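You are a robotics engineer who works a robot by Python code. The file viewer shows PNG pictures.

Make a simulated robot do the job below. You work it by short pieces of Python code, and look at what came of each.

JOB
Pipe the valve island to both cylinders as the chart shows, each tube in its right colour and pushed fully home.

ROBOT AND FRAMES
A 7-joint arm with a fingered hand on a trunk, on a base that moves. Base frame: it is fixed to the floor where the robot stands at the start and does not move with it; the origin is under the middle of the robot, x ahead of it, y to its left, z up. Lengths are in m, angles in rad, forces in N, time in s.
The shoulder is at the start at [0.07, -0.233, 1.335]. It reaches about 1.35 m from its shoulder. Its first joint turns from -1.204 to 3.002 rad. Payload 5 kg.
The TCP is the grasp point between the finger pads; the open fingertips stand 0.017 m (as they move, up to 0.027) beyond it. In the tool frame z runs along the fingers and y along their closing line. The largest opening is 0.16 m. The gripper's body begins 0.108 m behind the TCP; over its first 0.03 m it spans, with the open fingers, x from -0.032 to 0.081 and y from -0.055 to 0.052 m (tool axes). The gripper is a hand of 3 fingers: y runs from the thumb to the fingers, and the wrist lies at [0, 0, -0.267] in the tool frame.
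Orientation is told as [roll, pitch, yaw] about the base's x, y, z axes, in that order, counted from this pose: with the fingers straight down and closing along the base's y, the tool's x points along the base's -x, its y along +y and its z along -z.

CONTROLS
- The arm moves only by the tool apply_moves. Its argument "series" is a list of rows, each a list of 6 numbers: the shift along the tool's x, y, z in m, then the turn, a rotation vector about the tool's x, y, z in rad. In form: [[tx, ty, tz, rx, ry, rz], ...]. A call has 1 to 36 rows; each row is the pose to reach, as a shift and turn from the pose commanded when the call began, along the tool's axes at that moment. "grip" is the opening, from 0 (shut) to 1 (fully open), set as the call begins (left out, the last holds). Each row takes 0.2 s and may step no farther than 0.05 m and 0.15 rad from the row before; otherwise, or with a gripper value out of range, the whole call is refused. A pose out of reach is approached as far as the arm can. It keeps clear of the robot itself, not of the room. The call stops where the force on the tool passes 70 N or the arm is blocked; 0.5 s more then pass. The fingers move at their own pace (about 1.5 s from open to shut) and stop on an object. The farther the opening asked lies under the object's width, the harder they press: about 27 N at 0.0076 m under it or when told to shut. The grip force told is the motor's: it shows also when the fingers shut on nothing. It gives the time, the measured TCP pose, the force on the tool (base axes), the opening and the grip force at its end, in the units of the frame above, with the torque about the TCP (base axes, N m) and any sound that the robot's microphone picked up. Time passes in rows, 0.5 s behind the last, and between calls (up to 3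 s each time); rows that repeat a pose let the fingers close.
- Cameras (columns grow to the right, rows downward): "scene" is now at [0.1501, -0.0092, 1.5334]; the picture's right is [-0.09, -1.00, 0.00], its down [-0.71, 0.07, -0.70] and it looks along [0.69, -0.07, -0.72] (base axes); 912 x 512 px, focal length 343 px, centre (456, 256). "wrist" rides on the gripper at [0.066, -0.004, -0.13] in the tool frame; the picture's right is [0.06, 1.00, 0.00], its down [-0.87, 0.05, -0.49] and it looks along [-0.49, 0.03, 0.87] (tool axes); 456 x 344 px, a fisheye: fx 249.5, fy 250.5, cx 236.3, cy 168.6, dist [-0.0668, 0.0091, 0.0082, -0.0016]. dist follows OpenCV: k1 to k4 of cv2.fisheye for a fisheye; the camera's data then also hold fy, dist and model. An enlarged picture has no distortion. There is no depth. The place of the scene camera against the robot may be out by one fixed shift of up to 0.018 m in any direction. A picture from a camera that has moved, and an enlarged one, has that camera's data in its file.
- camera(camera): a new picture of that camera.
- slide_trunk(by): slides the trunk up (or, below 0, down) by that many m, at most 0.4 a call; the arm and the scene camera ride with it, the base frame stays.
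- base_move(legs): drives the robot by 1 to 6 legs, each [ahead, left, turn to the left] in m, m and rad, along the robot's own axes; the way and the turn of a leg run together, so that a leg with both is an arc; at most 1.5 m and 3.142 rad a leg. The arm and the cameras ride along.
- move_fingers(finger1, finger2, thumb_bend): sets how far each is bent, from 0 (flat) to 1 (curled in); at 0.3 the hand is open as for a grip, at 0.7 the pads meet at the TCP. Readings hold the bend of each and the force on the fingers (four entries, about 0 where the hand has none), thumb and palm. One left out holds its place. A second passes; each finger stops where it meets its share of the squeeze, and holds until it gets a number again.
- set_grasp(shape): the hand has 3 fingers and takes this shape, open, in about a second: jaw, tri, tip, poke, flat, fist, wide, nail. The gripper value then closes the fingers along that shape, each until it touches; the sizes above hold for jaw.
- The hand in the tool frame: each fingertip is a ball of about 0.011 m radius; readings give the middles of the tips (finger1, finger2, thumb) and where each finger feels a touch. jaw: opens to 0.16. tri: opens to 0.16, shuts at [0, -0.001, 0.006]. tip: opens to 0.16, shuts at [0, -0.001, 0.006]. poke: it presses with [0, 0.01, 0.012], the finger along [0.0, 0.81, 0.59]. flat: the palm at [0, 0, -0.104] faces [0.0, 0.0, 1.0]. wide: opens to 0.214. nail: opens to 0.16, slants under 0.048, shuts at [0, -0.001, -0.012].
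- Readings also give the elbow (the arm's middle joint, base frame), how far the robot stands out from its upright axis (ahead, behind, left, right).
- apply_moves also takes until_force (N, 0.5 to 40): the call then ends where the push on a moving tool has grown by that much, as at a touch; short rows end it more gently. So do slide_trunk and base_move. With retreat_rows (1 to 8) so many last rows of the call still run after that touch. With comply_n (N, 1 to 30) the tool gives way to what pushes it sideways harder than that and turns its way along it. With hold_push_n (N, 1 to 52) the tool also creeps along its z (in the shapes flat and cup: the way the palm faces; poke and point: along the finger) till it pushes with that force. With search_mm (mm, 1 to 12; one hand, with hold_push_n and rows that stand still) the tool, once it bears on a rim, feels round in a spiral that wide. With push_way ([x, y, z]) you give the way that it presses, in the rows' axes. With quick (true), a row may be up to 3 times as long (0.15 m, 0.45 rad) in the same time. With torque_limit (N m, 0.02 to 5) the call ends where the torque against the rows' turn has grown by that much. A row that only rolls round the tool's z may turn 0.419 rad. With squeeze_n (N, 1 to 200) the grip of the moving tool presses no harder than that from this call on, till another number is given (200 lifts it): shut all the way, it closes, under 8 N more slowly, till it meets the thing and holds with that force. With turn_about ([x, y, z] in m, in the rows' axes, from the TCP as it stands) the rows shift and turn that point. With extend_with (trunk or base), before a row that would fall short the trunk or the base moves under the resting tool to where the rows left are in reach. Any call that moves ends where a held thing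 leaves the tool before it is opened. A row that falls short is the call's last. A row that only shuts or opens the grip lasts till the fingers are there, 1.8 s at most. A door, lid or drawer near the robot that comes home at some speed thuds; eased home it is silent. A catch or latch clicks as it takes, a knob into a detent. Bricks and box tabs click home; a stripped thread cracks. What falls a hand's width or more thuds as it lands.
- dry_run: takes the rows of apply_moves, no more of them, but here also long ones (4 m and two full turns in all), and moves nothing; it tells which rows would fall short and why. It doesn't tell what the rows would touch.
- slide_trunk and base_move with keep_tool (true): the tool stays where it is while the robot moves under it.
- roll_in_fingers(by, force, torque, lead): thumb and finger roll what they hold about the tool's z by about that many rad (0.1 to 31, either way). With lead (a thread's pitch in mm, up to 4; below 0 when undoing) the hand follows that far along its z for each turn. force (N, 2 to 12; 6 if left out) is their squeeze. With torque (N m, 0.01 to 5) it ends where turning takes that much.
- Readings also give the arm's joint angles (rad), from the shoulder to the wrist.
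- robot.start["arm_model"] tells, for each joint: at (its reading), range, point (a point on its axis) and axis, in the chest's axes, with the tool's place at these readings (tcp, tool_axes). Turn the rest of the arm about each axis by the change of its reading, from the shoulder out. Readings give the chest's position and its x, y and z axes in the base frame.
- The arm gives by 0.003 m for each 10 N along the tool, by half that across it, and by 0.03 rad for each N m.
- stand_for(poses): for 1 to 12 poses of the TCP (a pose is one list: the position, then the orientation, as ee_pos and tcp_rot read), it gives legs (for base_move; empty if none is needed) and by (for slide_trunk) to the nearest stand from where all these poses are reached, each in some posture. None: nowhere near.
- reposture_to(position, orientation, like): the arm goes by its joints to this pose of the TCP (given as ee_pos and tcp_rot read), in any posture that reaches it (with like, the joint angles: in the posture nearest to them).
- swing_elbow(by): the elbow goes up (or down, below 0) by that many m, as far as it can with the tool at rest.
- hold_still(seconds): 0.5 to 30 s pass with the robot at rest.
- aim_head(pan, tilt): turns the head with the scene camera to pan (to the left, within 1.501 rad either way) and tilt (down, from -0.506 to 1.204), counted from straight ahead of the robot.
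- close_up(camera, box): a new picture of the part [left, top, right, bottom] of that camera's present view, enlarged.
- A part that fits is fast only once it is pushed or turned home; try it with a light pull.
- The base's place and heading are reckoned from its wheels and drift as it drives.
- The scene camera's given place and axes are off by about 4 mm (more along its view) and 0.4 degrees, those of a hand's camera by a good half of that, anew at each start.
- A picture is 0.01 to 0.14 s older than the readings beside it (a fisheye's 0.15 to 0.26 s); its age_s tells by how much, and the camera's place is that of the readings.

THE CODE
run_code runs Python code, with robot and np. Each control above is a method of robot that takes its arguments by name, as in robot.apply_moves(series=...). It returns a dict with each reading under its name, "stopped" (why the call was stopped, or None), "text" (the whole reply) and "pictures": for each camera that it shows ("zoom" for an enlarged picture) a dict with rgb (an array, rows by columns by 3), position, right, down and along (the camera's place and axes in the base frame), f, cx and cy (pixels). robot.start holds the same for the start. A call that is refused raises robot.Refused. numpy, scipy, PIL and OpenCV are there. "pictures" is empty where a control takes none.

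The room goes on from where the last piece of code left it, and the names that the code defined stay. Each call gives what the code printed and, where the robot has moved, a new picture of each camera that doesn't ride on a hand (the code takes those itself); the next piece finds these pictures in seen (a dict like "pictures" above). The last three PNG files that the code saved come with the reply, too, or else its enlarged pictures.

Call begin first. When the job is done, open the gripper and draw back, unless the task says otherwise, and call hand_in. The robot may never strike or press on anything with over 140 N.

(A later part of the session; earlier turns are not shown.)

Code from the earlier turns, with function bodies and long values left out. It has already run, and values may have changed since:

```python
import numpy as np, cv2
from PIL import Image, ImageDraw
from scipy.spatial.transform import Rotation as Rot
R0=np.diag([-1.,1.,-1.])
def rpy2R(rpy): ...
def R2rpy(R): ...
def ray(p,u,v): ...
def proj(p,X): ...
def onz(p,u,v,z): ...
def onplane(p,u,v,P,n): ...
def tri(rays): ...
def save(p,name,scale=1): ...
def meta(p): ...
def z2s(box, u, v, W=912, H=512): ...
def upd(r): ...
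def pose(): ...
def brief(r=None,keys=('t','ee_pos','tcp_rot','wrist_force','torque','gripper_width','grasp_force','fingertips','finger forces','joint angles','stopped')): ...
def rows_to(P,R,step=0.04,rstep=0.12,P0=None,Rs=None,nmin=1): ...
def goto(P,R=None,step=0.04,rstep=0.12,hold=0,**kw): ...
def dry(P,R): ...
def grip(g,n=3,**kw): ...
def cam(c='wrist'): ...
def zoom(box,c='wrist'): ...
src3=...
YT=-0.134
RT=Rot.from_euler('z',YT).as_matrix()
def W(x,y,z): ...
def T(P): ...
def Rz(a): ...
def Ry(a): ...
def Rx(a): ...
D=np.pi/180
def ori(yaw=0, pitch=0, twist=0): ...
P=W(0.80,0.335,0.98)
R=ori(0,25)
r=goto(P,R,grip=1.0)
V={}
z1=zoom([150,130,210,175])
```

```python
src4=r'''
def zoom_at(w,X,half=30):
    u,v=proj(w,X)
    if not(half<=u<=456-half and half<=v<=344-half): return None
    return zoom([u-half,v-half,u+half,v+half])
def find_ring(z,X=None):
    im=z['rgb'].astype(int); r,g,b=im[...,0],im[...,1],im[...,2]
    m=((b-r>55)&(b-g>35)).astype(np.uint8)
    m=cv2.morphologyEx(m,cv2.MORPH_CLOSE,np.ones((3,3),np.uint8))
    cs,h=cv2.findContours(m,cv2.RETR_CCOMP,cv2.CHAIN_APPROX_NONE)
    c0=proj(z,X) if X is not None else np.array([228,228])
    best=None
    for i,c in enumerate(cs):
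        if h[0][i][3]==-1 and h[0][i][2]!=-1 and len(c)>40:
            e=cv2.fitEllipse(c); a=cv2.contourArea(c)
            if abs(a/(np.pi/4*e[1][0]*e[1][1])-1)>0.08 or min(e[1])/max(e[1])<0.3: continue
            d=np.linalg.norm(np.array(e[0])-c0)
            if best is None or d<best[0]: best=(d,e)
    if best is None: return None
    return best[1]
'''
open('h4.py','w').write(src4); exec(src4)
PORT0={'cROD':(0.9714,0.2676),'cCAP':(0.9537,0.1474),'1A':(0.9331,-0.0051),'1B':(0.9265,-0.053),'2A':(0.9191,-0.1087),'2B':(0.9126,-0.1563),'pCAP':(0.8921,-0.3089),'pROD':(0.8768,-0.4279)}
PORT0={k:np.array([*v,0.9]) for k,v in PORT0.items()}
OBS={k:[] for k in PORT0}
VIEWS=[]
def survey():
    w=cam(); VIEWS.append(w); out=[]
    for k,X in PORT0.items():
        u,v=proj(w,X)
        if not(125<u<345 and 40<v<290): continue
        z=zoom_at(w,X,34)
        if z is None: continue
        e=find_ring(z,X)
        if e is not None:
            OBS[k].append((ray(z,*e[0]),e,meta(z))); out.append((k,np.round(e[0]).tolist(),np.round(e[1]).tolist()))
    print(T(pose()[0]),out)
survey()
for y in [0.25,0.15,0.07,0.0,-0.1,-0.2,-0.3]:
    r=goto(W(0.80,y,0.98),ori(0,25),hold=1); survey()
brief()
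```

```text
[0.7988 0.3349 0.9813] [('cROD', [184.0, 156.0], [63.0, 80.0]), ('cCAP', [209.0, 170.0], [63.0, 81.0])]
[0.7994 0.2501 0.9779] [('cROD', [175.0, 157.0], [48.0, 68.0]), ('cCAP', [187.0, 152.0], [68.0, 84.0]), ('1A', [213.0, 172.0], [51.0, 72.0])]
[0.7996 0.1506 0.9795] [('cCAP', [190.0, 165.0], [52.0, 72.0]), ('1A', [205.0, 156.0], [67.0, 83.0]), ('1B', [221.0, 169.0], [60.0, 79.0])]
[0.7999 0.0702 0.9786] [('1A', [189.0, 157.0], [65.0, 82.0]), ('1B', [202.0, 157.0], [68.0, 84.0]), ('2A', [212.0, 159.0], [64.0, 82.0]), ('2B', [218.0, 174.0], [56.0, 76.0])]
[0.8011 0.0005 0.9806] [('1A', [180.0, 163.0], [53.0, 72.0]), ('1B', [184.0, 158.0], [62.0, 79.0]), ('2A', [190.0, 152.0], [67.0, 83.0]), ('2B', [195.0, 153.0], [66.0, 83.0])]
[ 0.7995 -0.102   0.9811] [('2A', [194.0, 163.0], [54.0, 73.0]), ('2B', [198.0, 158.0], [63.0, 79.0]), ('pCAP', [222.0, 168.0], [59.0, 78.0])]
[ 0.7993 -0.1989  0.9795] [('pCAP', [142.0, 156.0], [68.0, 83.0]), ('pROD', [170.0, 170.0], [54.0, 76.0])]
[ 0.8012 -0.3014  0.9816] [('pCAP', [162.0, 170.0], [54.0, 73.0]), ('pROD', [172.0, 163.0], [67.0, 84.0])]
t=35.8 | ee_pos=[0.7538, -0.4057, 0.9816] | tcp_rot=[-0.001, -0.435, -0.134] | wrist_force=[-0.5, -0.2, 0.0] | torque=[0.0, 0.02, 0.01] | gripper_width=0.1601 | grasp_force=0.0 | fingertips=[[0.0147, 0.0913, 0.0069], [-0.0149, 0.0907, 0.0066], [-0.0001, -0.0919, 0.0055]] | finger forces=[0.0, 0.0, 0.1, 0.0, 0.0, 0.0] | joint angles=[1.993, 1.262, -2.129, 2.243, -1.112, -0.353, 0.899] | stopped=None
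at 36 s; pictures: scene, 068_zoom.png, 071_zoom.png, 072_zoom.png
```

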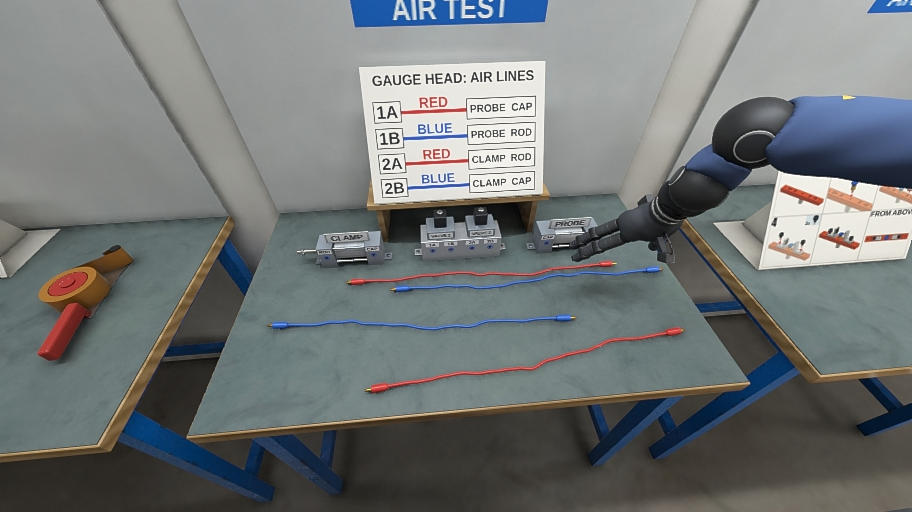

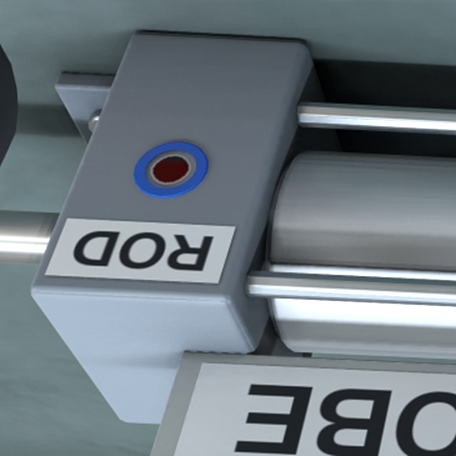

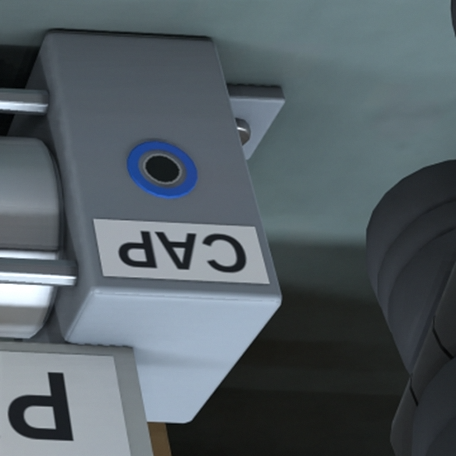

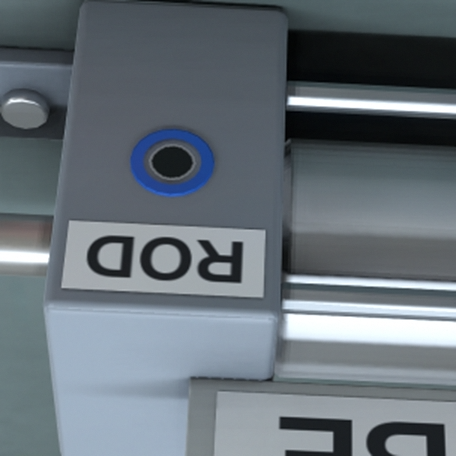

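```python
for k in OBS:
    X,res=tri([o[0] for o in OBS[k]]); PORT0[k]=X; print(k,T(X),np.round(np.array(res)*1000,1))
for y in [-0.26,-0.15,-0.02,0.09,0.24,0.36]:
    r=goto(W(0.86,y,0.99),ori(0,5),hold=1); survey()
for k in OBS:
    X,res=tri([o[0] for o in OBS[k]]); PORT0[k]=X; print(k,T(X),np.round(np.array(res)*1000,1))
brief()
```

```text
cROD [0.9205 0.3886 0.8873] [0.9 0.9]
cCAP [0.9155 0.2669 0.8916] [1.5 1.2 0.8]
1A [0.917  0.1129 0.89  ] [1.1 1.5 0.7 1.2]
1B [0.9212 0.0651 0.8871] [0.7 0.4 0.7]
2A [0.9155 0.009  0.8917] [0.9 1.4 0.5]
2B [ 0.9155 -0.0387  0.892 ] [0.9 1.3 0.4]
pCAP [ 0.9243 -0.1974  0.8865] [3.1 5.2 2.5]
pROD [ 0.9062 -0.3166  0.9008] [0.7 0.7]
[ 0.8588 -0.2588  0.9886] [('pCAP', [264.0, 220.0], [48.0, 91.0]), ('pROD', [284.0, 282.0], [48.0, 89.0])]
[ 0.8609 -0.1507  0.9907] [('2B', [202.0, 236.0], [39.0, 82.0]), ('pCAP', [255.0, 217.0], [48.0, 92.0])]
[ 0.8591 -0.0193  0.9883] [('1B', [222.0, 228.0], [44.0, 88.0]), ('2A', [220.0, 247.0], [51.0, 93.0]), ('2B', [225.0, 245.0], [51.0, 94.0])]
[0.8611 0.0913 0.9908] [('1A', [240.0, 246.0], [51.0, 93.0]), ('1B', [246.0, 231.0], [51.0, 93.0]), ('2A', [263.0, 253.0], [43.0, 85.0])]
[0.8589 0.2386 0.99  ] [('cCAP', [225.0, 239.0], [50.0, 93.0])]
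[0.8593 0.3597 0.9922] [('cROD', [207.0, 228.0], [50.0, 93.0]), ('cCAP', [235.0, 243.0], [41.0, 84.0])]
cROD [0.9179 0.3869 0.8895] [1.2 1.  1.1]
cCAP [0.9159 0.2667 0.8921] [1.  1.6 1.4 1.4 1.8]
1A [0.9176 0.1136 0.8899] [2.  0.7 0.3 1.8 2.7]
1B [0.9203 0.0659 0.8878] [0.9 0.4 1.4 0.7 1.6]
2A [0.9193 0.0095 0.889 ] [0.7 1.8 1.7 0.5 1.4]
2B [ 0.9176 -0.0391  0.8908] [0.3 1.5 1.3 0.2 1.1]
pCAP [ 0.9201 -0.1955  0.8895] [2.7 7.2 1.2 4.3 1.6]
pROD [ 0.9146 -0.3161  0.8954] [4.6 1.  5.5]
t=44.2 | ee_pos=[0.8997, 0.2417, 0.9922] | tcp_rot=[0.009, -0.086, -0.129] | wrist_force=[-0.3, 0.3, -0.2] | torque=[0.01, 0.02, 0.01] | gripper_width=0.1601 | grasp_force=0.1 | fingertips=[[0.0147, 0.0913, 0.0069], [-0.0149, 0.0907, 0.0066], [-0.0001, -0.0919, 0.0055]] | finger forces=[0.1, 0.0, 0.0, 0.0, 0.0, 0.0] | joint angles=[1.85, -0.04, -1.895, 1.569, -1.232, 0.188, 1.606] | stopped=None
at 44 s; pictures: scene, 094_zoom.png, 097_zoom.png, 098_zoom.png
```

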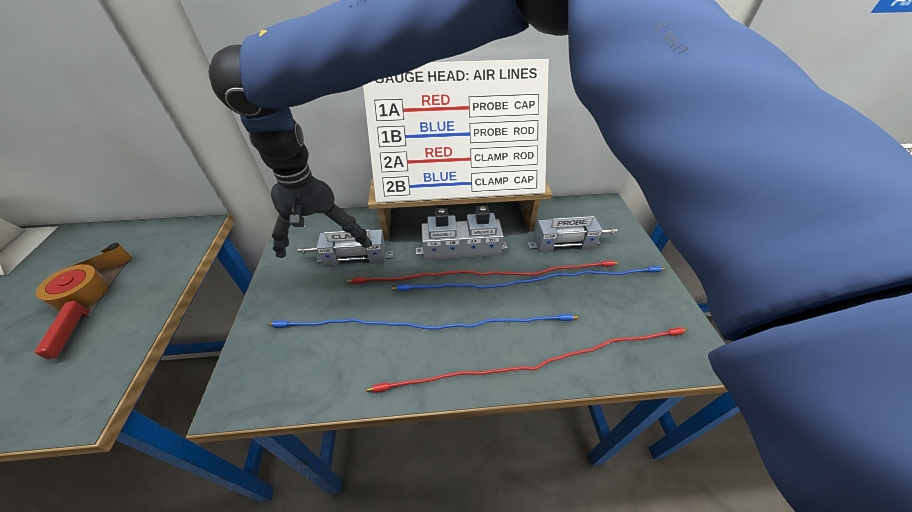

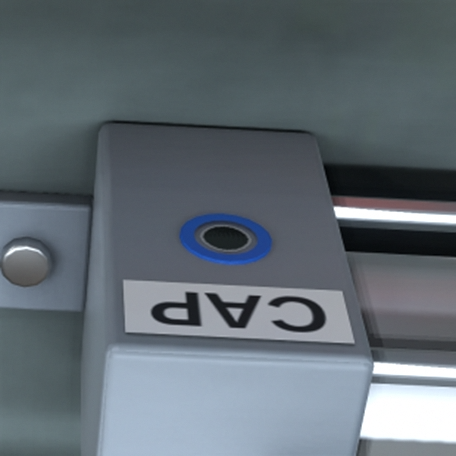

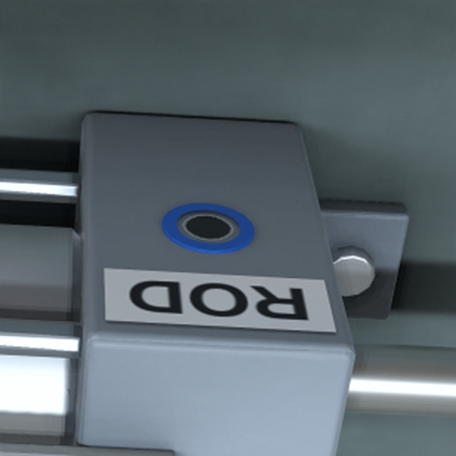

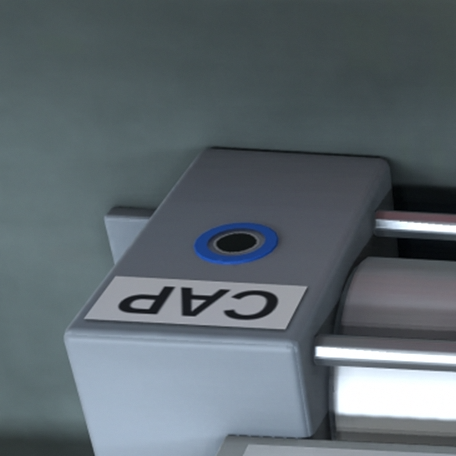

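```python
s=cam('scene'); print(T(s['position']))
P=W(0.72,0.10,1.15);R=ori(0,48)
print(dry(P,R))
r=goto(P,R,hold=1); brief()
r=grip(0.09,8); brief()
s=cam('scene'); u,v=proj(s,P); print(u,v)
z=zoom([u-110,v-75,u+110,v+45],'scene'); save(z,'a.png')
Pt,Rt=pose()
def overlay(z,Pt,Rt,x=0.0):
    im=Image.fromarray(z['rgb']).convert('RGB'); d=ImageDraw.Draw(im)
    for y in np.arange(-0.1,0.101,0.02):
        a=proj(z,Pt+Rt@np.array([x,y,-0.1]));b=proj(z,Pt+Rt@np.array([x,y,0.02])); d.line([tuple(a),tuple(b)],fill=(255,255,0) if abs(y)>1e-6 else (255,0,0))
    for zz in np.arange(-0.1,0.021,0.02):
        a=proj(z,Pt+Rt@np.array([x,-0.1,zz]));b=proj(z,Pt+Rt@np.array([x,0.1,zz])); d.line([tuple(a),tuple(b)],fill=(255,255,0) if abs(zz)>1e-6 else (255,0,0))
    return im
overlay(z,Pt,Rt).save('b.png')
```

```text
[0.2863 0.1198 1.5323]
would fall short: row 4 (row 4: joint 4, 5 at its end (1 is at the shoulder); short by 0.03 m and 0.07 rad; the last pose is in reach with the trunk moved by 0.15 m; with extend_with the robot looks for a place from which the rows are in reach)
fingertips at the last pose, as now bent (base frame): [[0.735, 0.095, 1.133], [0.755, 0.093, 1.156], [0.718, -0.087, 1.147]]
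t=47.0 | ee_pos=[0.7434, 0.0246, 1.139] | tcp_rot=[-0.006, -0.78, -0.13] | wrist_force=[-0.6, 0.5, 0.1] | torque=[-0.02, 0.0, -0.03] | gripper_width=0.1601 | grasp_force=0.0 | fingertips=[[0.0147, 0.0913, 0.0069], [-0.0149, 0.0907, 0.0066], [-0.0001, -0.0919, 0.0055]] | finger forces=[0.1, 0.0, 0.1, 0.0, 0.1, 0.0] | joint angles=[2.489, -0.01, -2.21, 2.515, -1.054, -0.41, 2.367] | stopped=None
t=51.2 | ee_pos=[0.7437, 0.0242, 1.1387] | tcp_rot=[-0.005, -0.781, -0.128] | wrist_force=[0.2, -0.2, 1.2] | torque=[-0.01, 0.03, -0.02] | gripper_width=0.0143 | grasp_force=0.1 | fingertips=[[0.0148, 0.0172, 0.0063], [-0.0144, 0.0167, 0.0058], [0.0, -0.0188, 0.0048]] | finger forces=[0.1, 0.0, 0.0, 0.0, 0.0, 0.1] | joint angles=[2.489, -0.01, -2.21, 2.515, -1.054, -0.41, 2.367] | stopped=None
443.61281947805844 229.90697131580683
at 51 s; pictures: scene, a.png, b.png
```

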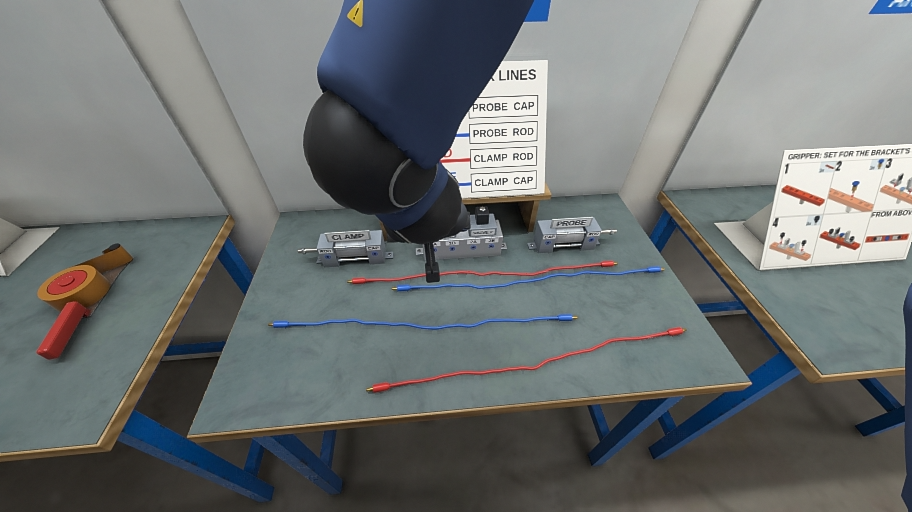

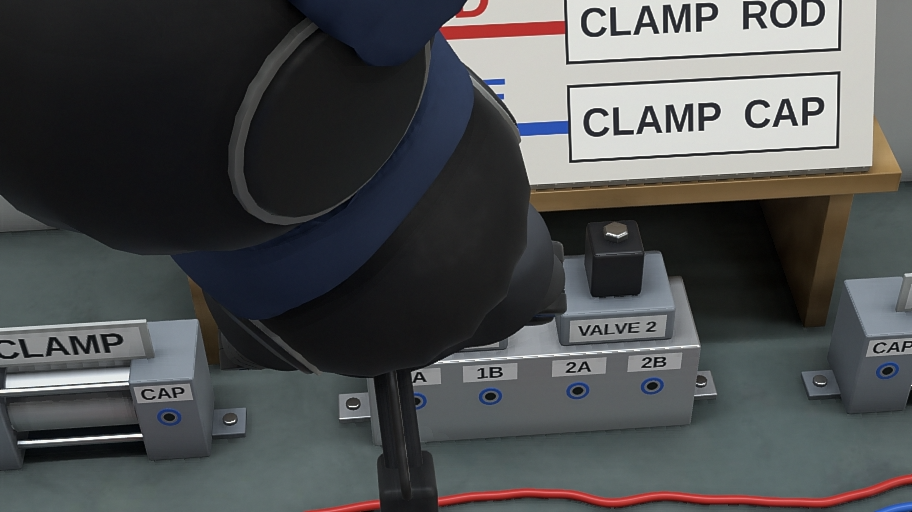

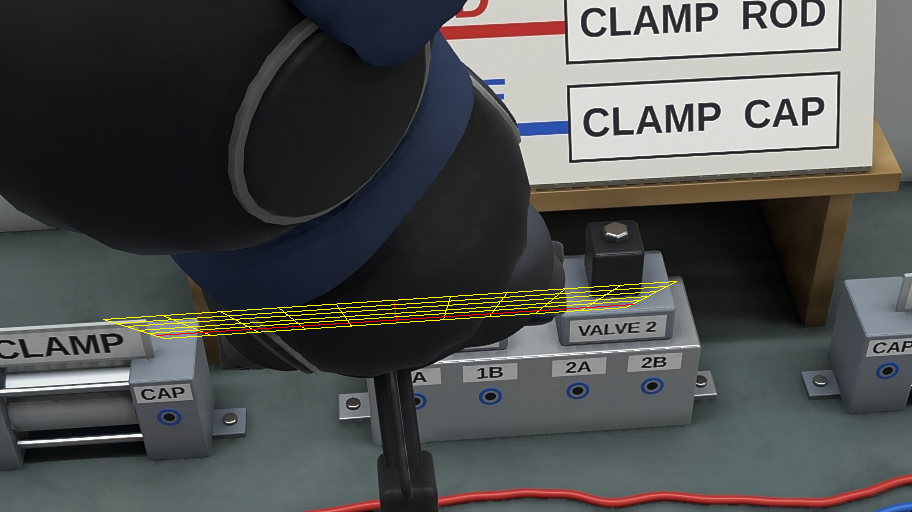

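```python
P=W(0.74,0.12,1.13);R=ori(0,0)
print(dry(P,R))
r=goto(P,R,hold=1); brief()
Pt,Rt=pose()
s=cam('scene'); u,v=proj(s,Pt); print(u,v)
z=zoom([u-80,v-60,u+80,v+30],'scene'); overlay(z,Pt,Rt).save('b.png')
w=cam()
for nm,(u,v,x) in {'th dip':(250,213,.012),'th pip':(147,256,.015),'f1 dip':(455,180,.026),'f1 pip':(545,233,.028),'f2 dip':(440,257,-.004)}.items():
    X=onplane(w,u/1.489,v/1.489,Pt+Rt[:,0]*x,Rt[:,0]); print(nm,Rt.T@(X-Pt))
z=zoom([140,40,340,240]); save(z,'a.png',2)
```

```text
every row is in reach
fingertips at the last pose, as now bent (base frame): [[0.736, 0.04, 1.123], [0.765, 0.036, 1.122], [0.746, 0.002, 1.124]]
t=53.9 | ee_pos=[0.7489, 0.0204, 1.1283] | tcp_rot=[0.003, 0.007, -0.134] | wrist_force=[-0.3, 0.3, 0.2] | torque=[0.02, -0.03, 0.0] | gripper_width=0.0143 | grasp_force=0.1 | fingertips=[[0.0148, 0.0172, 0.0063], [-0.0144, 0.0167, 0.0058], [0.0, -0.0188, 0.0048]] | finger forces=[0.1, 0.0, 0.0, 0.0, 0.0, 0.0] | joint angles=[2.367, 0.288, -2.204, 2.133, -0.869, 0.466, 1.765] | stopped=None
431.20957761170644 231.87584209831726
th dip [ 0.012  -0.0372 -0.0094]
th pip [ 0.015  -0.0601 -0.0483]
f1 dip [0.026  0.0387 0.001 ]
f1 pip [ 0.028   0.0546 -0.0453]
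f2 dip [-0.004   0.0361 -0.006 ]
at 54 s; pictures: scene, b.png, a.png
```

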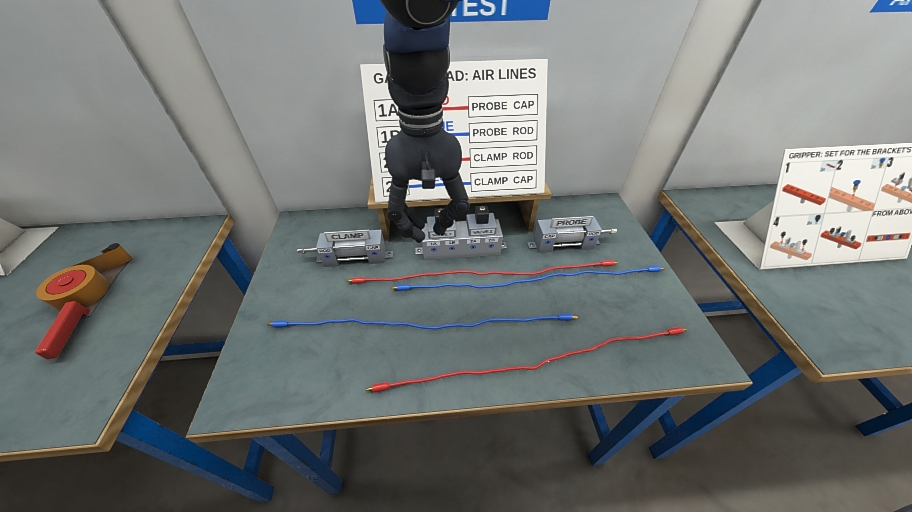

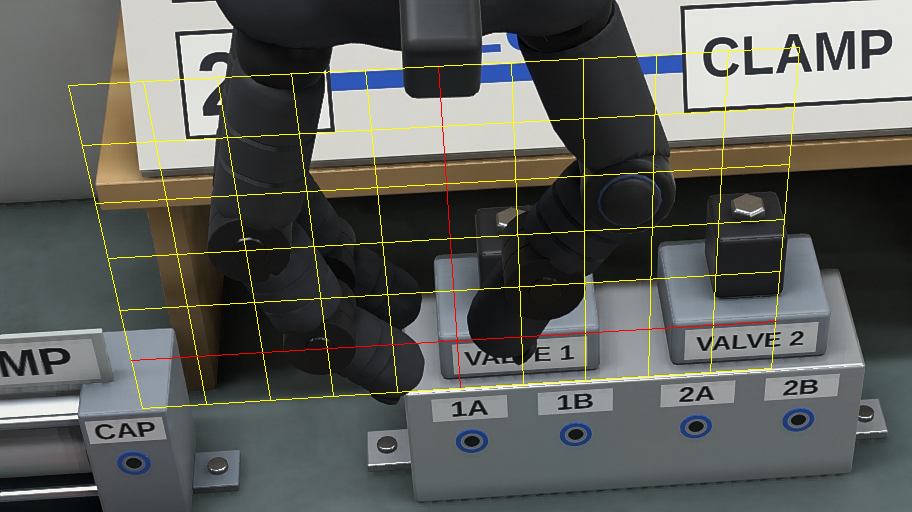

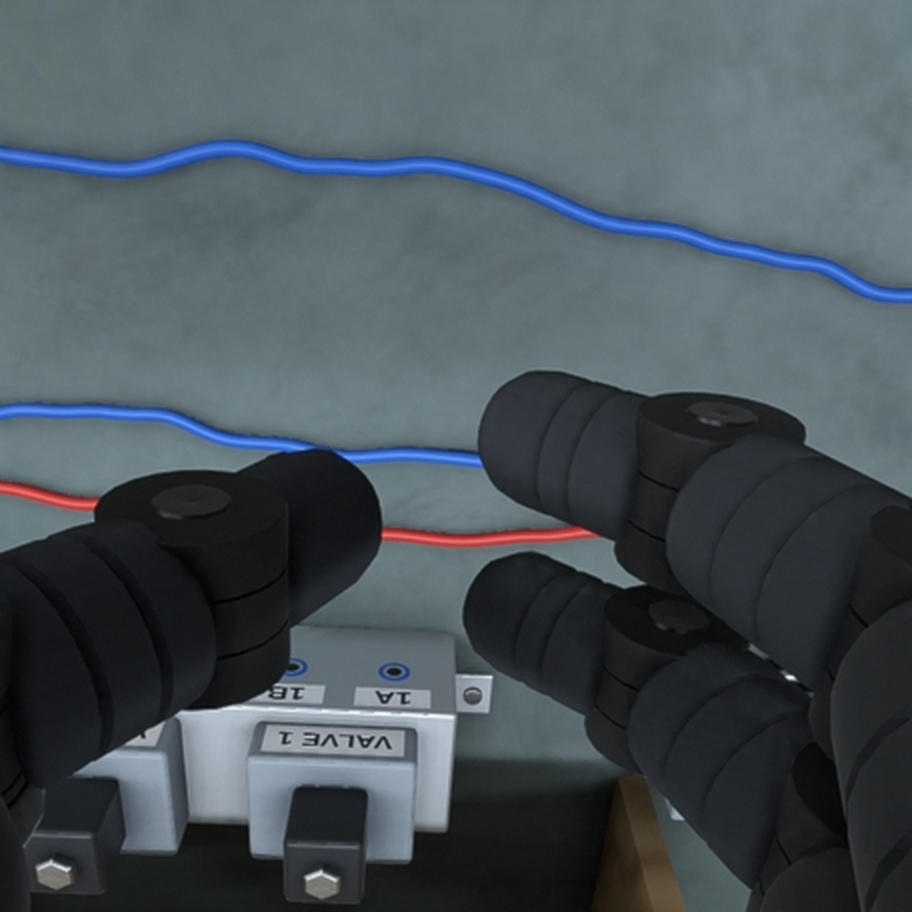

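```python
src5=r'''
def still(s=0.5):
    return upd(robot.hold_still(seconds=s))
def look(X=None,half=40):
    w=cam()
    if X is None: return w
    u,v=proj(w,X); u=np.clip(u,half,456-half); v=np.clip(v,half,344-half)
    return zoom([u-half,v-half,u+half,v+half])
def tp(): 
    P,R=pose(); return T(P)
'''
open('h5.py','w').write(src5); exec(src5)
s=cam('scene')
P=W(0.80,-0.20,1.05); r=goto(P,ori(-20,0))
P=W(0.81,-0.45,0.95);R=ori(-75,0)
print(dry(P,R))
r=goto(P,R,grip=0.3,hold=1); still(); brief()
w=cam(); save(w,'a.png',2)
```

```text
every row is in reach
fingertips at the last pose, as now bent (base frame): [[0.755, -0.539, 0.945], [0.759, -0.569, 0.945], [0.722, -0.559, 0.946]]
t=59.0 | ee_pos=[0.74, -0.5574, 0.9522] | tcp_rot=[0.002, 0.004, -1.446] | wrist_force=[0.1, 0.6, -0.7] | torque=[0.01, 0.05, -0.01] | gripper_width=0.0475 | grasp_force=0.2 | fingertips=[[0.0149, 0.0339, 0.0052], [-0.0155, 0.0335, 0.0061], [0.0001, -0.0359, 0.005]] | finger forces=[0.0, 0.0, 0.1, 0.1, 0.0, 0.0] | joint angles=[2.066, 1.185, -2.283, 1.798, -1.288, 0.117, 1.876] | stopped=None
at 59 s; pictures: scene, a.png
```

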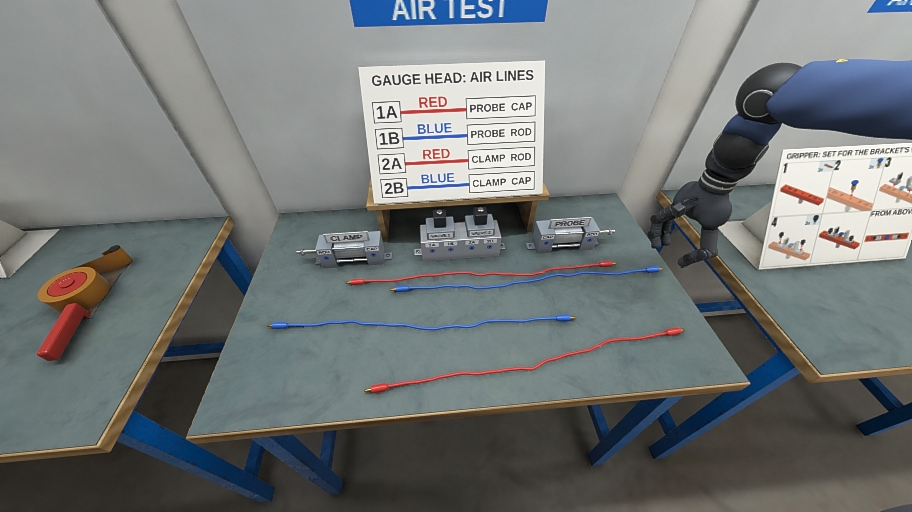

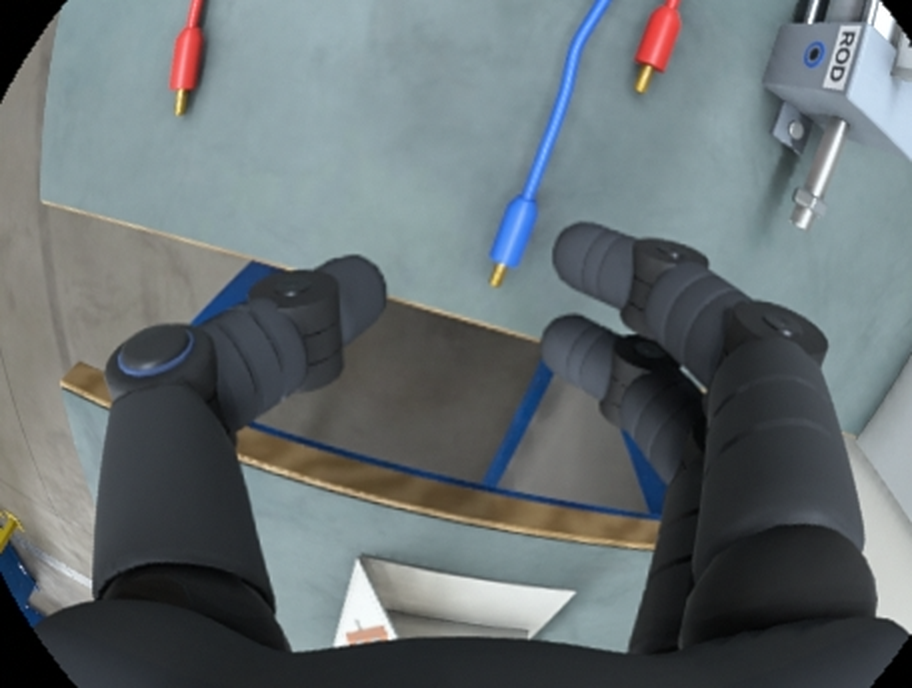

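```python
z0=zoom([225,85,285,145]); save(z0,'a.png')
r=goto(W(0.735,-0.42,0.895),ori(-75,0),grip=0.16,hold=2); still(); brief()
r=upd(robot.apply_moves(series=[[0,0,0.002*i,0,0,0] for i in range(1,21)],until_force=3)); print(r['text'])
r=still(1); print(r['text'])
```

```text
t=61.5 | ee_pos=[0.6728, -0.5131, 0.8939] | tcp_rot=[0.0, -0.002, -1.442] | wrist_force=[0.4, 0.4, 0.3] | torque=[0.02, 0.0, -0.01] | gripper_width=0.0247 | grasp_force=0.1 | fingertips=[[0.0149, 0.0229, 0.0075], [-0.0147, 0.0228, 0.0062], [0.0001, -0.0242, 0.0053]] | finger forces=[0.1, 0.0, 0.0, 0.0, 0.1, 0.0] | joint angles=[1.976, 1.276, -2.248, 1.976, -1.264, -0.012, 1.97] | stopped=None
t: 64.9
ee_pos: [0.6734, -0.5143, 0.8695]
tcp_rot: [0.002, -0.002, -1.442]
wrist_force: [-0.3, -0.1, 1.3]
torque: [0.02, -0.06, -0.04]
gripper_width: 0.0255
grasp_force: 0.0
shape: jaw
bend: [0.63, 0.63, 0.63]
finger forces: [0.9, 0.8, 0.0, 0.0, 0.1, 0.0]
fingertips: [[0.0149, 0.0229, 0.0075], [-0.0147, 0.0228, 0.0062], [-0.0005, -0.0255, 0.005]]
touch: [[0.0153, 0.0221, 0.0194], [-0.0148, 0.0212, 0.0191], -]
joint angles: [1.857, 1.279, -2.168, 1.955, -1.243, -0.051, 1.955]
elbow: [0.3049, -0.6794, 1.3712]
joints allow a turn about the tool's z of: [1.047, -4.887]
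trunk travel left (down, up): [-0.73, 0.21]
robot x, y, heading: [0.1503, 0.1081, -0.134]
stands out: [0.678, 0.28, 0.28, 0.862]
chest position: [0.1538, 0.1024, 1.3388]
chest axes: [[0.9911, -0.133, -0.0033], [0.133, 0.9911, 0.0059], [0.0024, -0.0063, 1.0]]
head pan, tilt: [-0.094, 0.794]
stopped in row 15: the force on the tool changed by as much as was asked; the commanded pose now lies on the row's line, as far along as the tool got
t: 65.9
ee_pos: [0.673, -0.5139, 0.8677]
tcp_rot: [0.002, -0.002, -1.442]
wrist_force: [0.1, 0.6, 0.9]
mean force: [0.15, -0.07, 1.11]
torque: [-0.02, 0.02, -0.02]
gripper_width: 0.0275
grasp_force: 0.0
shape: jaw
bend: [0.64, 0.64, 0.63]
finger forces: [0.0, 0.1, 0.0, 0.0, 0.5, 0.0]
fingertips: [[0.0145, 0.0234, 0.0062], [-0.0146, 0.0235, 0.0058], [-0.0005, -0.0255, 0.005]]
touch: [-, -, [0.0, -0.0276, 0.0189]]
joint angles: [1.857, 1.279, -2.168, 1.955, -1.243, -0.051, 1.955]
elbow: [0.3049, -0.6794, 1.3712]
trunk travel left (down, up): [-0.73, 0.21]
robot x, y, heading: [0.1503, 0.1081, -0.134]
stands out: [0.678, 0.28, 0.28, 0.862]
chest position: [0.1536, 0.1024, 1.3388]
chest axes: [[0.9911, -0.133, -0.0031], [0.133, 0.9911, 0.0059], [0.0023, -0.0062, 1.0]]
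head pan, tilt: [-0.094, 0.794]
at 66 s; pictures: scene, a.png
```

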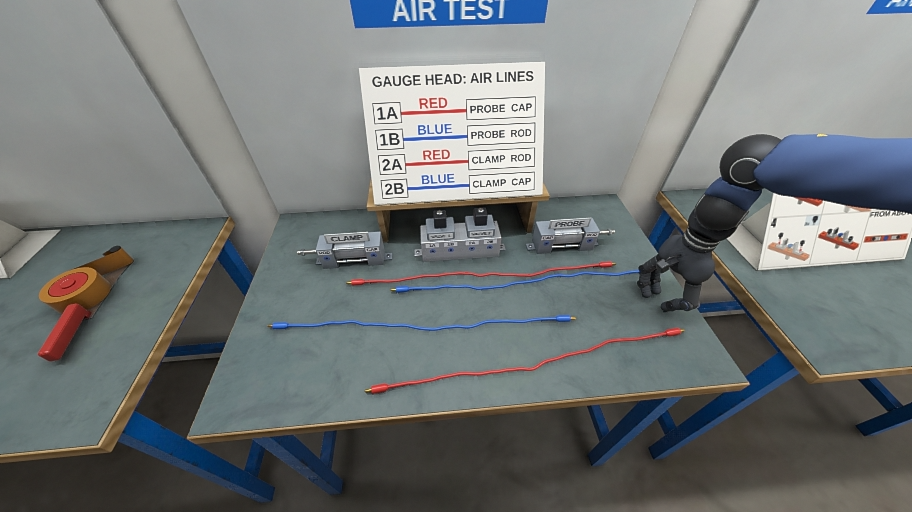

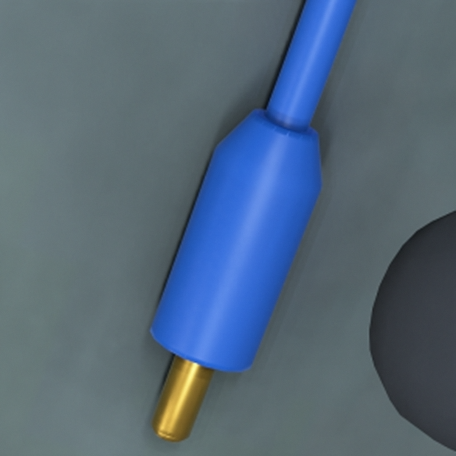

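```python
r=goto(W(0.76,-0.43,0.92),ori(-75,0),grip=0.25,hold=1)
ZT=0.850
src6=r'''
PL=dict(R=0.007,L=0.025,Lt=0.0065,Rt=0.004,rn=0.0029,Ln=0.014)
def plug_pts(b,n,PL=PL,N=36):
    # b: centre of the body's front face, n: direction of the nose
    n=np.array(n,float);n/=np.linalg.norm(n)
    e1=np.cross(n,[0.01,0.02,1.]);e1/=np.linalg.norm(e1);e2=np.cross(n,e1)
    t=np.linspace(0,2*np.pi,N,endpoint=False);c=np.outer(np.cos(t),e1)+np.outer(np.sin(t),e2)
    body=np.vstack([b+c*PL['R'],b-n*PL['L']+c*PL['R'],b-n*(PL['L']+PL['Lt'])+c*PL['Rt']])
    nose=np.vstack([b+c*PL['rn'],b+n*(PL['Ln']-0.001)+c*PL['rn'],b+n*PL['Ln']+c*(PL['rn']-0.001)])
    return body,nose
def projN(p,X):
    d=X-p['position'];zz=d@p['along']
    return np.c_[p['cx']+p['f']*(d@p['right'])/zz,p['cy']+p.get('fy',p['f'])*(d@p['down'])/zz]
def hull(p,X): return cv2.convexHull(projN(p,X).astype(np.float32))[:,0]
def draw_plug(z,b,n,name,scale=2,extra=(),PL=PL):
    im=Image.fromarray(z['rgb']).convert('RGB');im=im.resize((im.width*scale,im.height*scale),Image.LANCZOS);d=ImageDraw.Draw(im)
    if b is not None:
        for X in plug_pts(np.array(b),n,PL):
            h=hull(z,X)*scale+(scale-1)/2; d.line([tuple(q) for q in np.vstack([h,h[:1]])],fill=(0,255,0))
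    for X in extra:
        u,v=proj(z,X)*scale+(scale-1)/2; d.line([(u-6,v),(u+6,v)],fill=(255,255,0));d.line([(u,v-6),(u,v+6)],fill=(255,255,0))
    im.save(name)
def masks(z):
    hsv=cv2.cvtColor(z['rgb'],cv2.COLOR_RGB2HSV).astype(int);h,s,v=hsv[...,0],hsv[...,1],hsv[...,2]
    blue=(h>100)&(h<122)&(s>105)&(v>55); red=((h<7)|(h>170))&(s>95)&(v>55); brass=(h>=12)&(h<36)&(s>60)&(v>45)
    return {'blue':blue,'red':red,'brass':brass}
def sdist(poly,Q):
    # signed distance (px) of points to a convex polygon
    a=poly.astype(float);e=np.roll(a,-1,0)-a;L=np.linalg.norm(e,axis=1);k=L>1e-6;a,e,L=a[k],e[k],L[k]
    nn=np.c_[e[:,1],-e[:,0]]/L[:,None]
    if ((a.mean(0)-a)*nn).sum()>0: nn=-nn
    return ((Q[:,None,:]-a[None])*nn[None]).sum(2).max(1)
def edge_pts(z,col,excl_dark=True):
    m=masks(z);M=(m[col]|m['brass']).astype(np.uint8)
    M=cv2.morphologyEx(M,cv2.MORPH_CLOSE,np.ones((5,5),np.uint8));M=cv2.morphologyEx(M,cv2.MORPH_OPEN,np.ones((3,3),np.uint8))
    cs,_=cv2.findContours(M,cv2.RETR_EXTERNAL,cv2.CHAIN_APPROX_NONE)
    Q=np.vstack([c[:,0] for c in cs if len(c)>30]).astype(float)
    H,Wd=M.shape
    return Q[(Q[:,0]>2)&(Q[:,0]<Wd-3)&(Q[:,1]>2)&(Q[:,1]<H-3)]
def plug_res(z,Q,b,n,PL=PL):
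    body,nose=plug_pts(b,n,PL)
    return np.minimum(sdist(hull(z,body),Q),sdist(hull(z,nose),Q))+0.5
'''
open('h6.py','w').write(src6); exec(src6)
from scipy.optimize import least_squares
b0=onz(z0,201,345,ZT+0.007); r0=onz(z0,286,120,ZT+0.007); t0=onz(z0,170,432,ZT+.007)
print(T(b0),T(r0),T(t0),np.linalg.norm(b0-r0),np.linalg.norm(b0-t0))
Q=edge_pts(z0,'blue'); Q=Q[Q[:,1]>128]
def f(x):
    P=dict(PL,R=x[3],L=x[4],Lt=x[5],rn=x[6],Ln=x[7])
    return plug_res(z0,Q,np.array([x[0],x[1],ZT+x[3]]),[np.cos(x[2]),np.sin(x[2]),0],P)
n0=t0-r0
s=least_squares(f,[b0[0],b0[1],np.arctan2(n0[1],n0[0]),.007,.025,.0065,.0029,.014],loss='soft_l1',x_scale=[.001,.001,.02,.001,.001,.001,.001,.001],diff_step=1e-4)
print(s.x,np.std(s.fun)); x=s.x
draw_plug(z0,[x[0],x[1],ZT+x[3]],[np.cos(x[2]),np.sin(x[2]),0],'a.png',PL=dict(PL,R=x[3],L=x[4],Lt=x[5],rn=x[6],Ln=x[7]))
```

```text
[ 0.8285 -0.4651  0.857 ] [ 0.8283 -0.4327  0.857 ] [ 0.8288 -0.4788  0.857 ] 0.032367867222275984 0.013647254981617608
[ 0.7588 -0.5717 -1.6982  0.0076  0.0262  0.0074  0.0029  0.0139] 0.42215426669186845
at 67 s; pictures: scene, a.png
```

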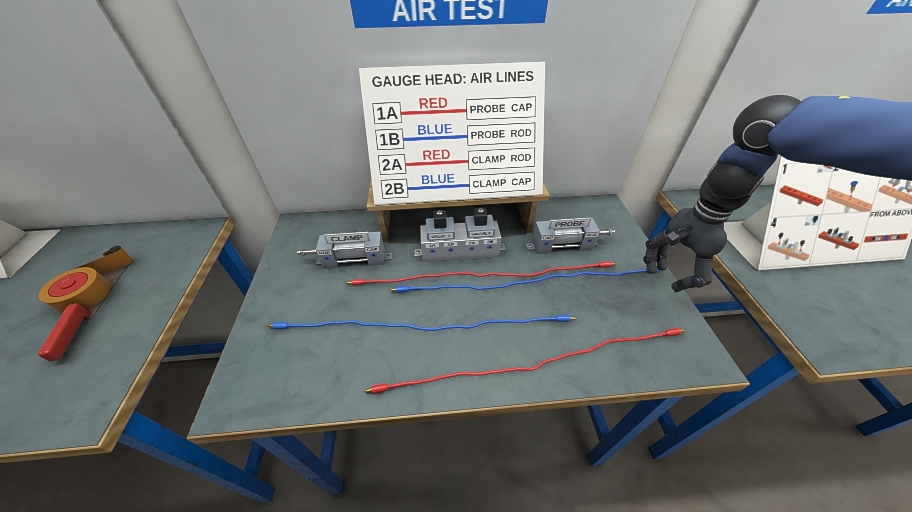

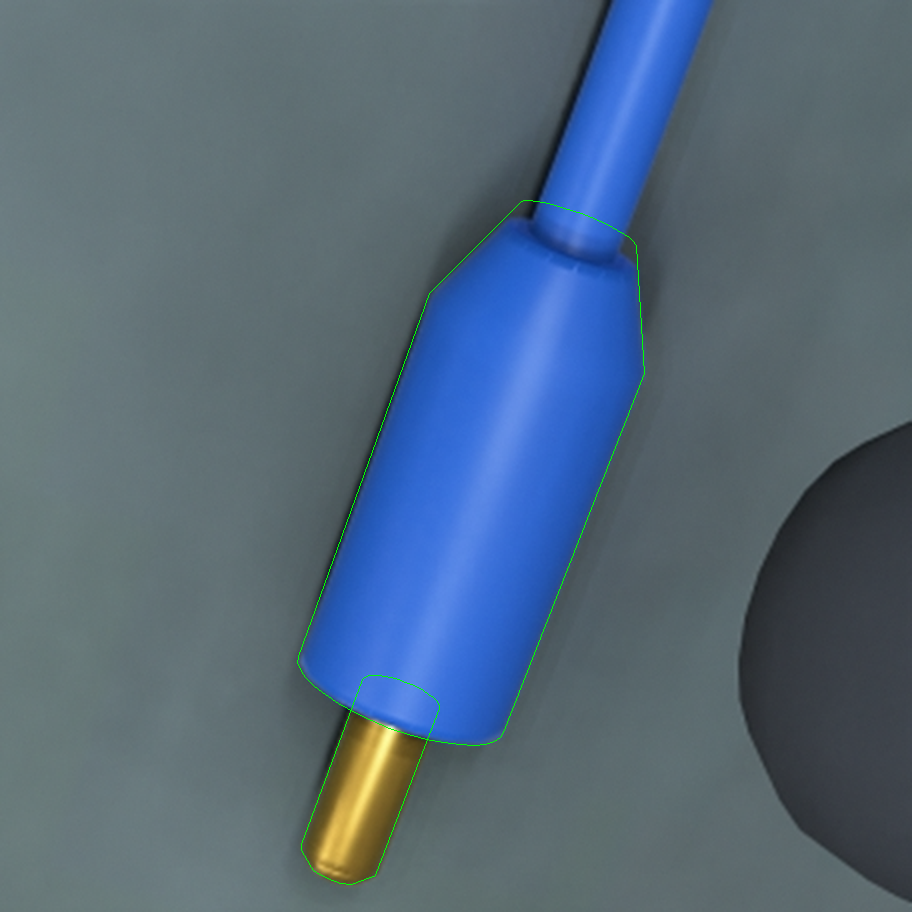

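```python
PL.update(R=0.0075,L=0.026,Lt=0.006,Rt=0.0046,rn=0.0029,Ln=0.014)
src7=r'''
from scipy.optimize import least_squares
def hdir(a): return np.array([np.cos(a),np.sin(a),0.])
def fit_on_table(z,col,b,a,name='a.png',rad=(25,8,3)):
    Q0=edge_pts(z,col); x=np.array([b[0],b[1],a])
    zc=ZT+PL['R']
    for lim in rad:
        bb=np.array([x[0],x[1],zc]);n=hdir(x[2])
        e=plug_res(z,Q0,bb,n,PL)
        s=np.array([(onz(z,u,v,zc)-bb)@n for u,v in Q0])
        Q=Q0[(abs(e)<lim*z['f']/1900)&(s>-0.0295)]
        r=least_squares(lambda x:plug_res(z,Q,np.array([x[0],x[1],zc]),hdir(x[2]),PL),x,loss='soft_l1',x_scale=[.001,.001,.02],diff_step=1e-5)
        x=r.x
    bb=np.array([x[0],x[1],zc])
    if name: draw_plug(z,bb,hdir(x[2]),name,PL=PL)
    print('plug',T(bb),'dir',round((x[2]-YT)/D,1),'rms',round(float(np.std(r.fun)),2),len(Q))
    return bb,x[2]
def grasp_pose(b,a,th=15,s=0.018):
    R=Rz(a+th*D)@R0
    mid=np.array(b)-s*hdir(a)
    P=mid-R@np.array([-0.0075,-0.001,0]); P[2]=ZT+0.019
    return P,R
def step(dW=(0,0,0),rv=(0,0,0),n=None,hold=0,stepsz=0.01,**kw):
    # relative move; dW, rv in table axes
    P,R=pose(); d=R.T@RT@np.array(dW,float); w=R.T@RT@np.array(rv,float)
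    n=n or int(max(1,np.ceil(np.linalg.norm(d)/stepsz),np.ceil(np.linalg.norm(w)/0.1)))
    rows=[list(map(float,np.r_[d*i/n,w*i/n])) for i in range(1,n+1)]
    r=upd(robot.apply_moves(series=rows+[rows[-1]]*hold,**kw))
    if r['stopped']: print('STOPPED',r['stopped'])
    return r
'''
open('h7.py','w').write(src7); exec(src7)
b,a=fit_on_table(z0,'blue',[x[0],x[1]],x[2],None)
P,R=grasp_pose(b,a)
r=goto(P+[0,0,0.05],R,grip=0.17,hold=1)
r=goto(P+[0,0,0.022],R,hold=1); still(); brief()
z=look(b-0.008*hdir(a),45)
b,a=fit_on_table(z,'blue',b,a)
P,R=grasp_pose(b,a); print(T(P),tp())
```

```text
plug [ 0.8284 -0.4652  0.8575] dir -89.6 rms 0.52 659
t=69.3 | ee_pos=[0.7613, -0.5455, 0.8904] | tcp_rot=[0.0, 0.004, -1.436] | wrist_force=[-0.6, -0.1, -0.3] | torque=[0.02, -0.03, 0.01] | gripper_width=0.0272 | grasp_force=0.0 | fingertips=[[0.0148, 0.0227, 0.0053], [-0.0147, 0.0238, 0.0066], [0.0003, -0.0267, 0.0049]] | finger forces=[0.0, 0.0, 0.1, 0.0, 0.0, 0.0] | joint angles=[1.857, 1.157, -2.143, 1.74, -1.246, 0.058, 1.862] | stopped=None
plug [ 0.8288 -0.4657  0.8575] dir -89.5 rms 0.68 522
[ 0.8276 -0.4402  0.869 ] [ 0.8274 -0.4389  0.8904]
at 69 s; pictures: scene, a.png
```

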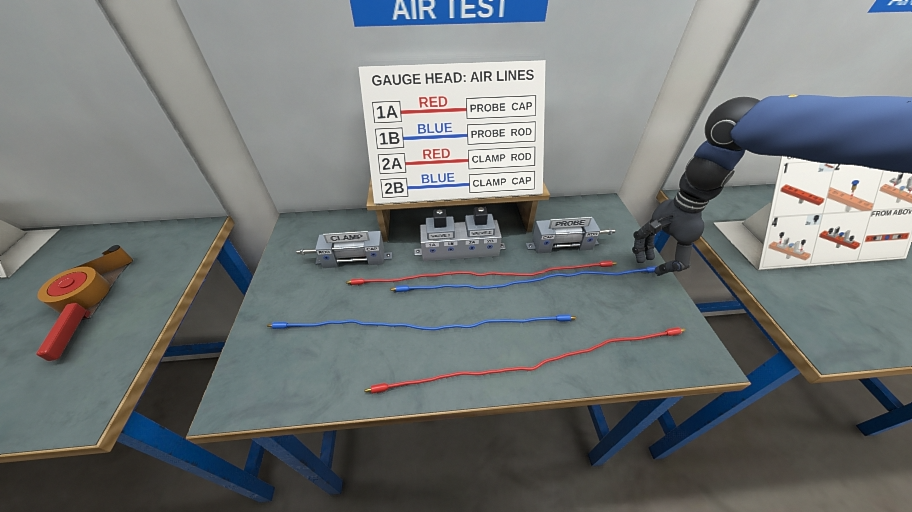

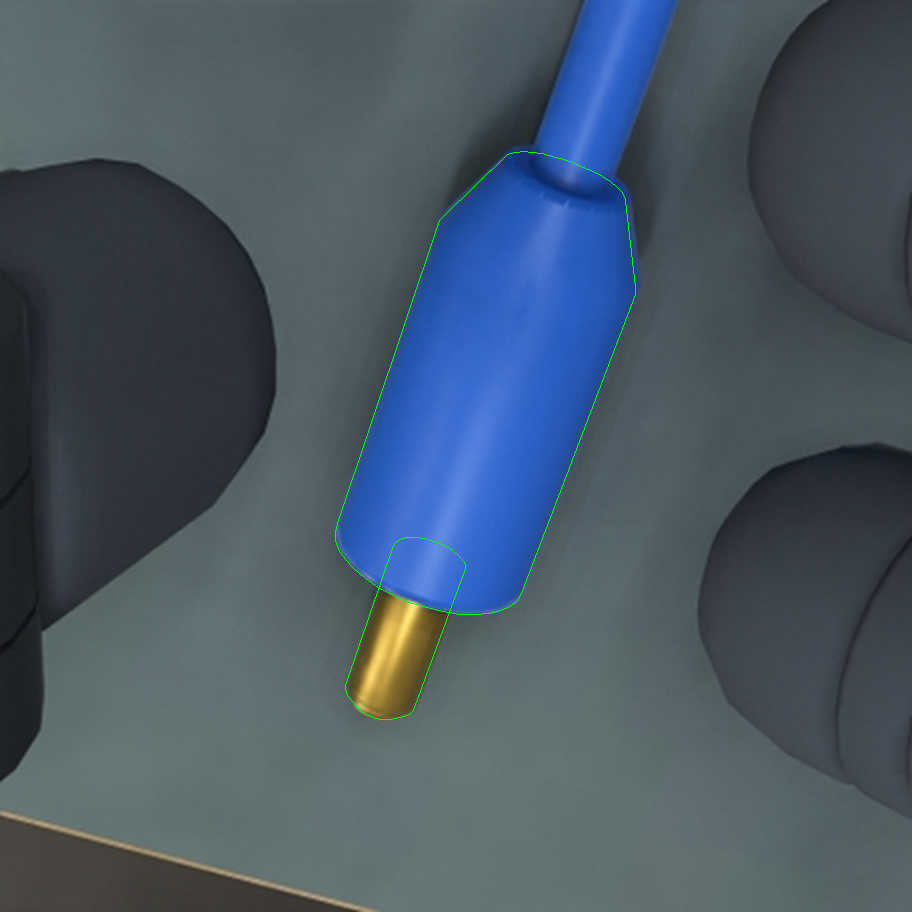

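```python
d=T(P)-tp(); d[2]=-0.015
r=step(d,hold=1)
r=step((0,0,-0.014),stepsz=0.001,until_force=2.5); brief()
z=look(b-0.008*hdir(a),45); save(z,'a.png',2)
r=grip(0,10,squeeze_n=10,hold_push_n=2); print(r['text'])
still()
z=look(b-0.008*hdir(a),45); b1,a1=fit_on_table(z,'blue',b,a,'b.png')
```

```text
STOPPED stopped in row 9: the force on the tool changed by as much as was asked; the commanded pose now lies on the row's line, as far along as the tool got
t=72.4 | ee_pos=[0.7608, -0.5481, 0.8681] | tcp_rot=[0.0, 0.004, -1.436] | wrist_force=[0.7, -0.1, 0.6] | torque=[0.01, 0.02, -0.01] | gripper_width=0.0273 | grasp_force=0.0 | fingertips=[[0.0148, 0.0227, 0.0053], [-0.0147, 0.0238, 0.0066], [0.0003, -0.0267, 0.0049]] | finger forces=[0.1, 0.0, 0.0, 0.1, 0.1, 0.0] | joint angles=[1.819, 1.152, -2.142, 1.726, -1.216, 0.044, 1.855] | stopped=stopped in row 9: the force on the tool changed by as much as was asked; the commanded pose now lies on the row's line, as far along as the tool got
t: 75.5
ee_pos: [0.7611, -0.5479, 0.8682]
tcp_rot: [0.0, 0.004, -1.436]
wrist_force: [-0.3, 0.7, 2.2]
mean force: [-0.09, 0.19, 2.15]
torque: [0.02, 0.0, 0.0]
gripper_width: 0.0054
grasp_force: 5.1
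shape: jaw
bend: [0.71, 0.68, 0.67]
finger forces: [0.0, 2.6, 0.0, 0.1, 5.1, 0.0]
fingertips: [[0.0159, 0.0068, 0.0067], [-0.0148, 0.015, 0.0059], [-0.0001, -0.0158, 0.0052]]
touch: [-, [-0.015, 0.007, 0.0087], [-0.0033, -0.0085, 0.0098]]
joint angles: [1.819, 1.152, -2.14, 1.726, -1.216, 0.044, 1.855]
elbow: [0.3732, -0.6595, 1.3763]
joints allow a turn about the tool's z of: [1.222, -4.887]
trunk travel left (down, up): [-0.728, 0.212]
robot x, y, heading: [0.1503, 0.1081, -0.134]
stands out: [0.765, 0.28, 0.28, 0.834]
chest position: [0.1545, 0.1037, 1.3356]
chest axes: [[0.9911, -0.133, -0.0036], [0.133, 0.9911, 0.0057], [0.0028, -0.0061, 1.0]]
head pan, tilt: [-0.094, 0.794]
plug [ 0.8297 -0.4638  0.8575] dir -85.7 rms 1.06 62
at 76 s; pictures: scene, a.png, b.png
```

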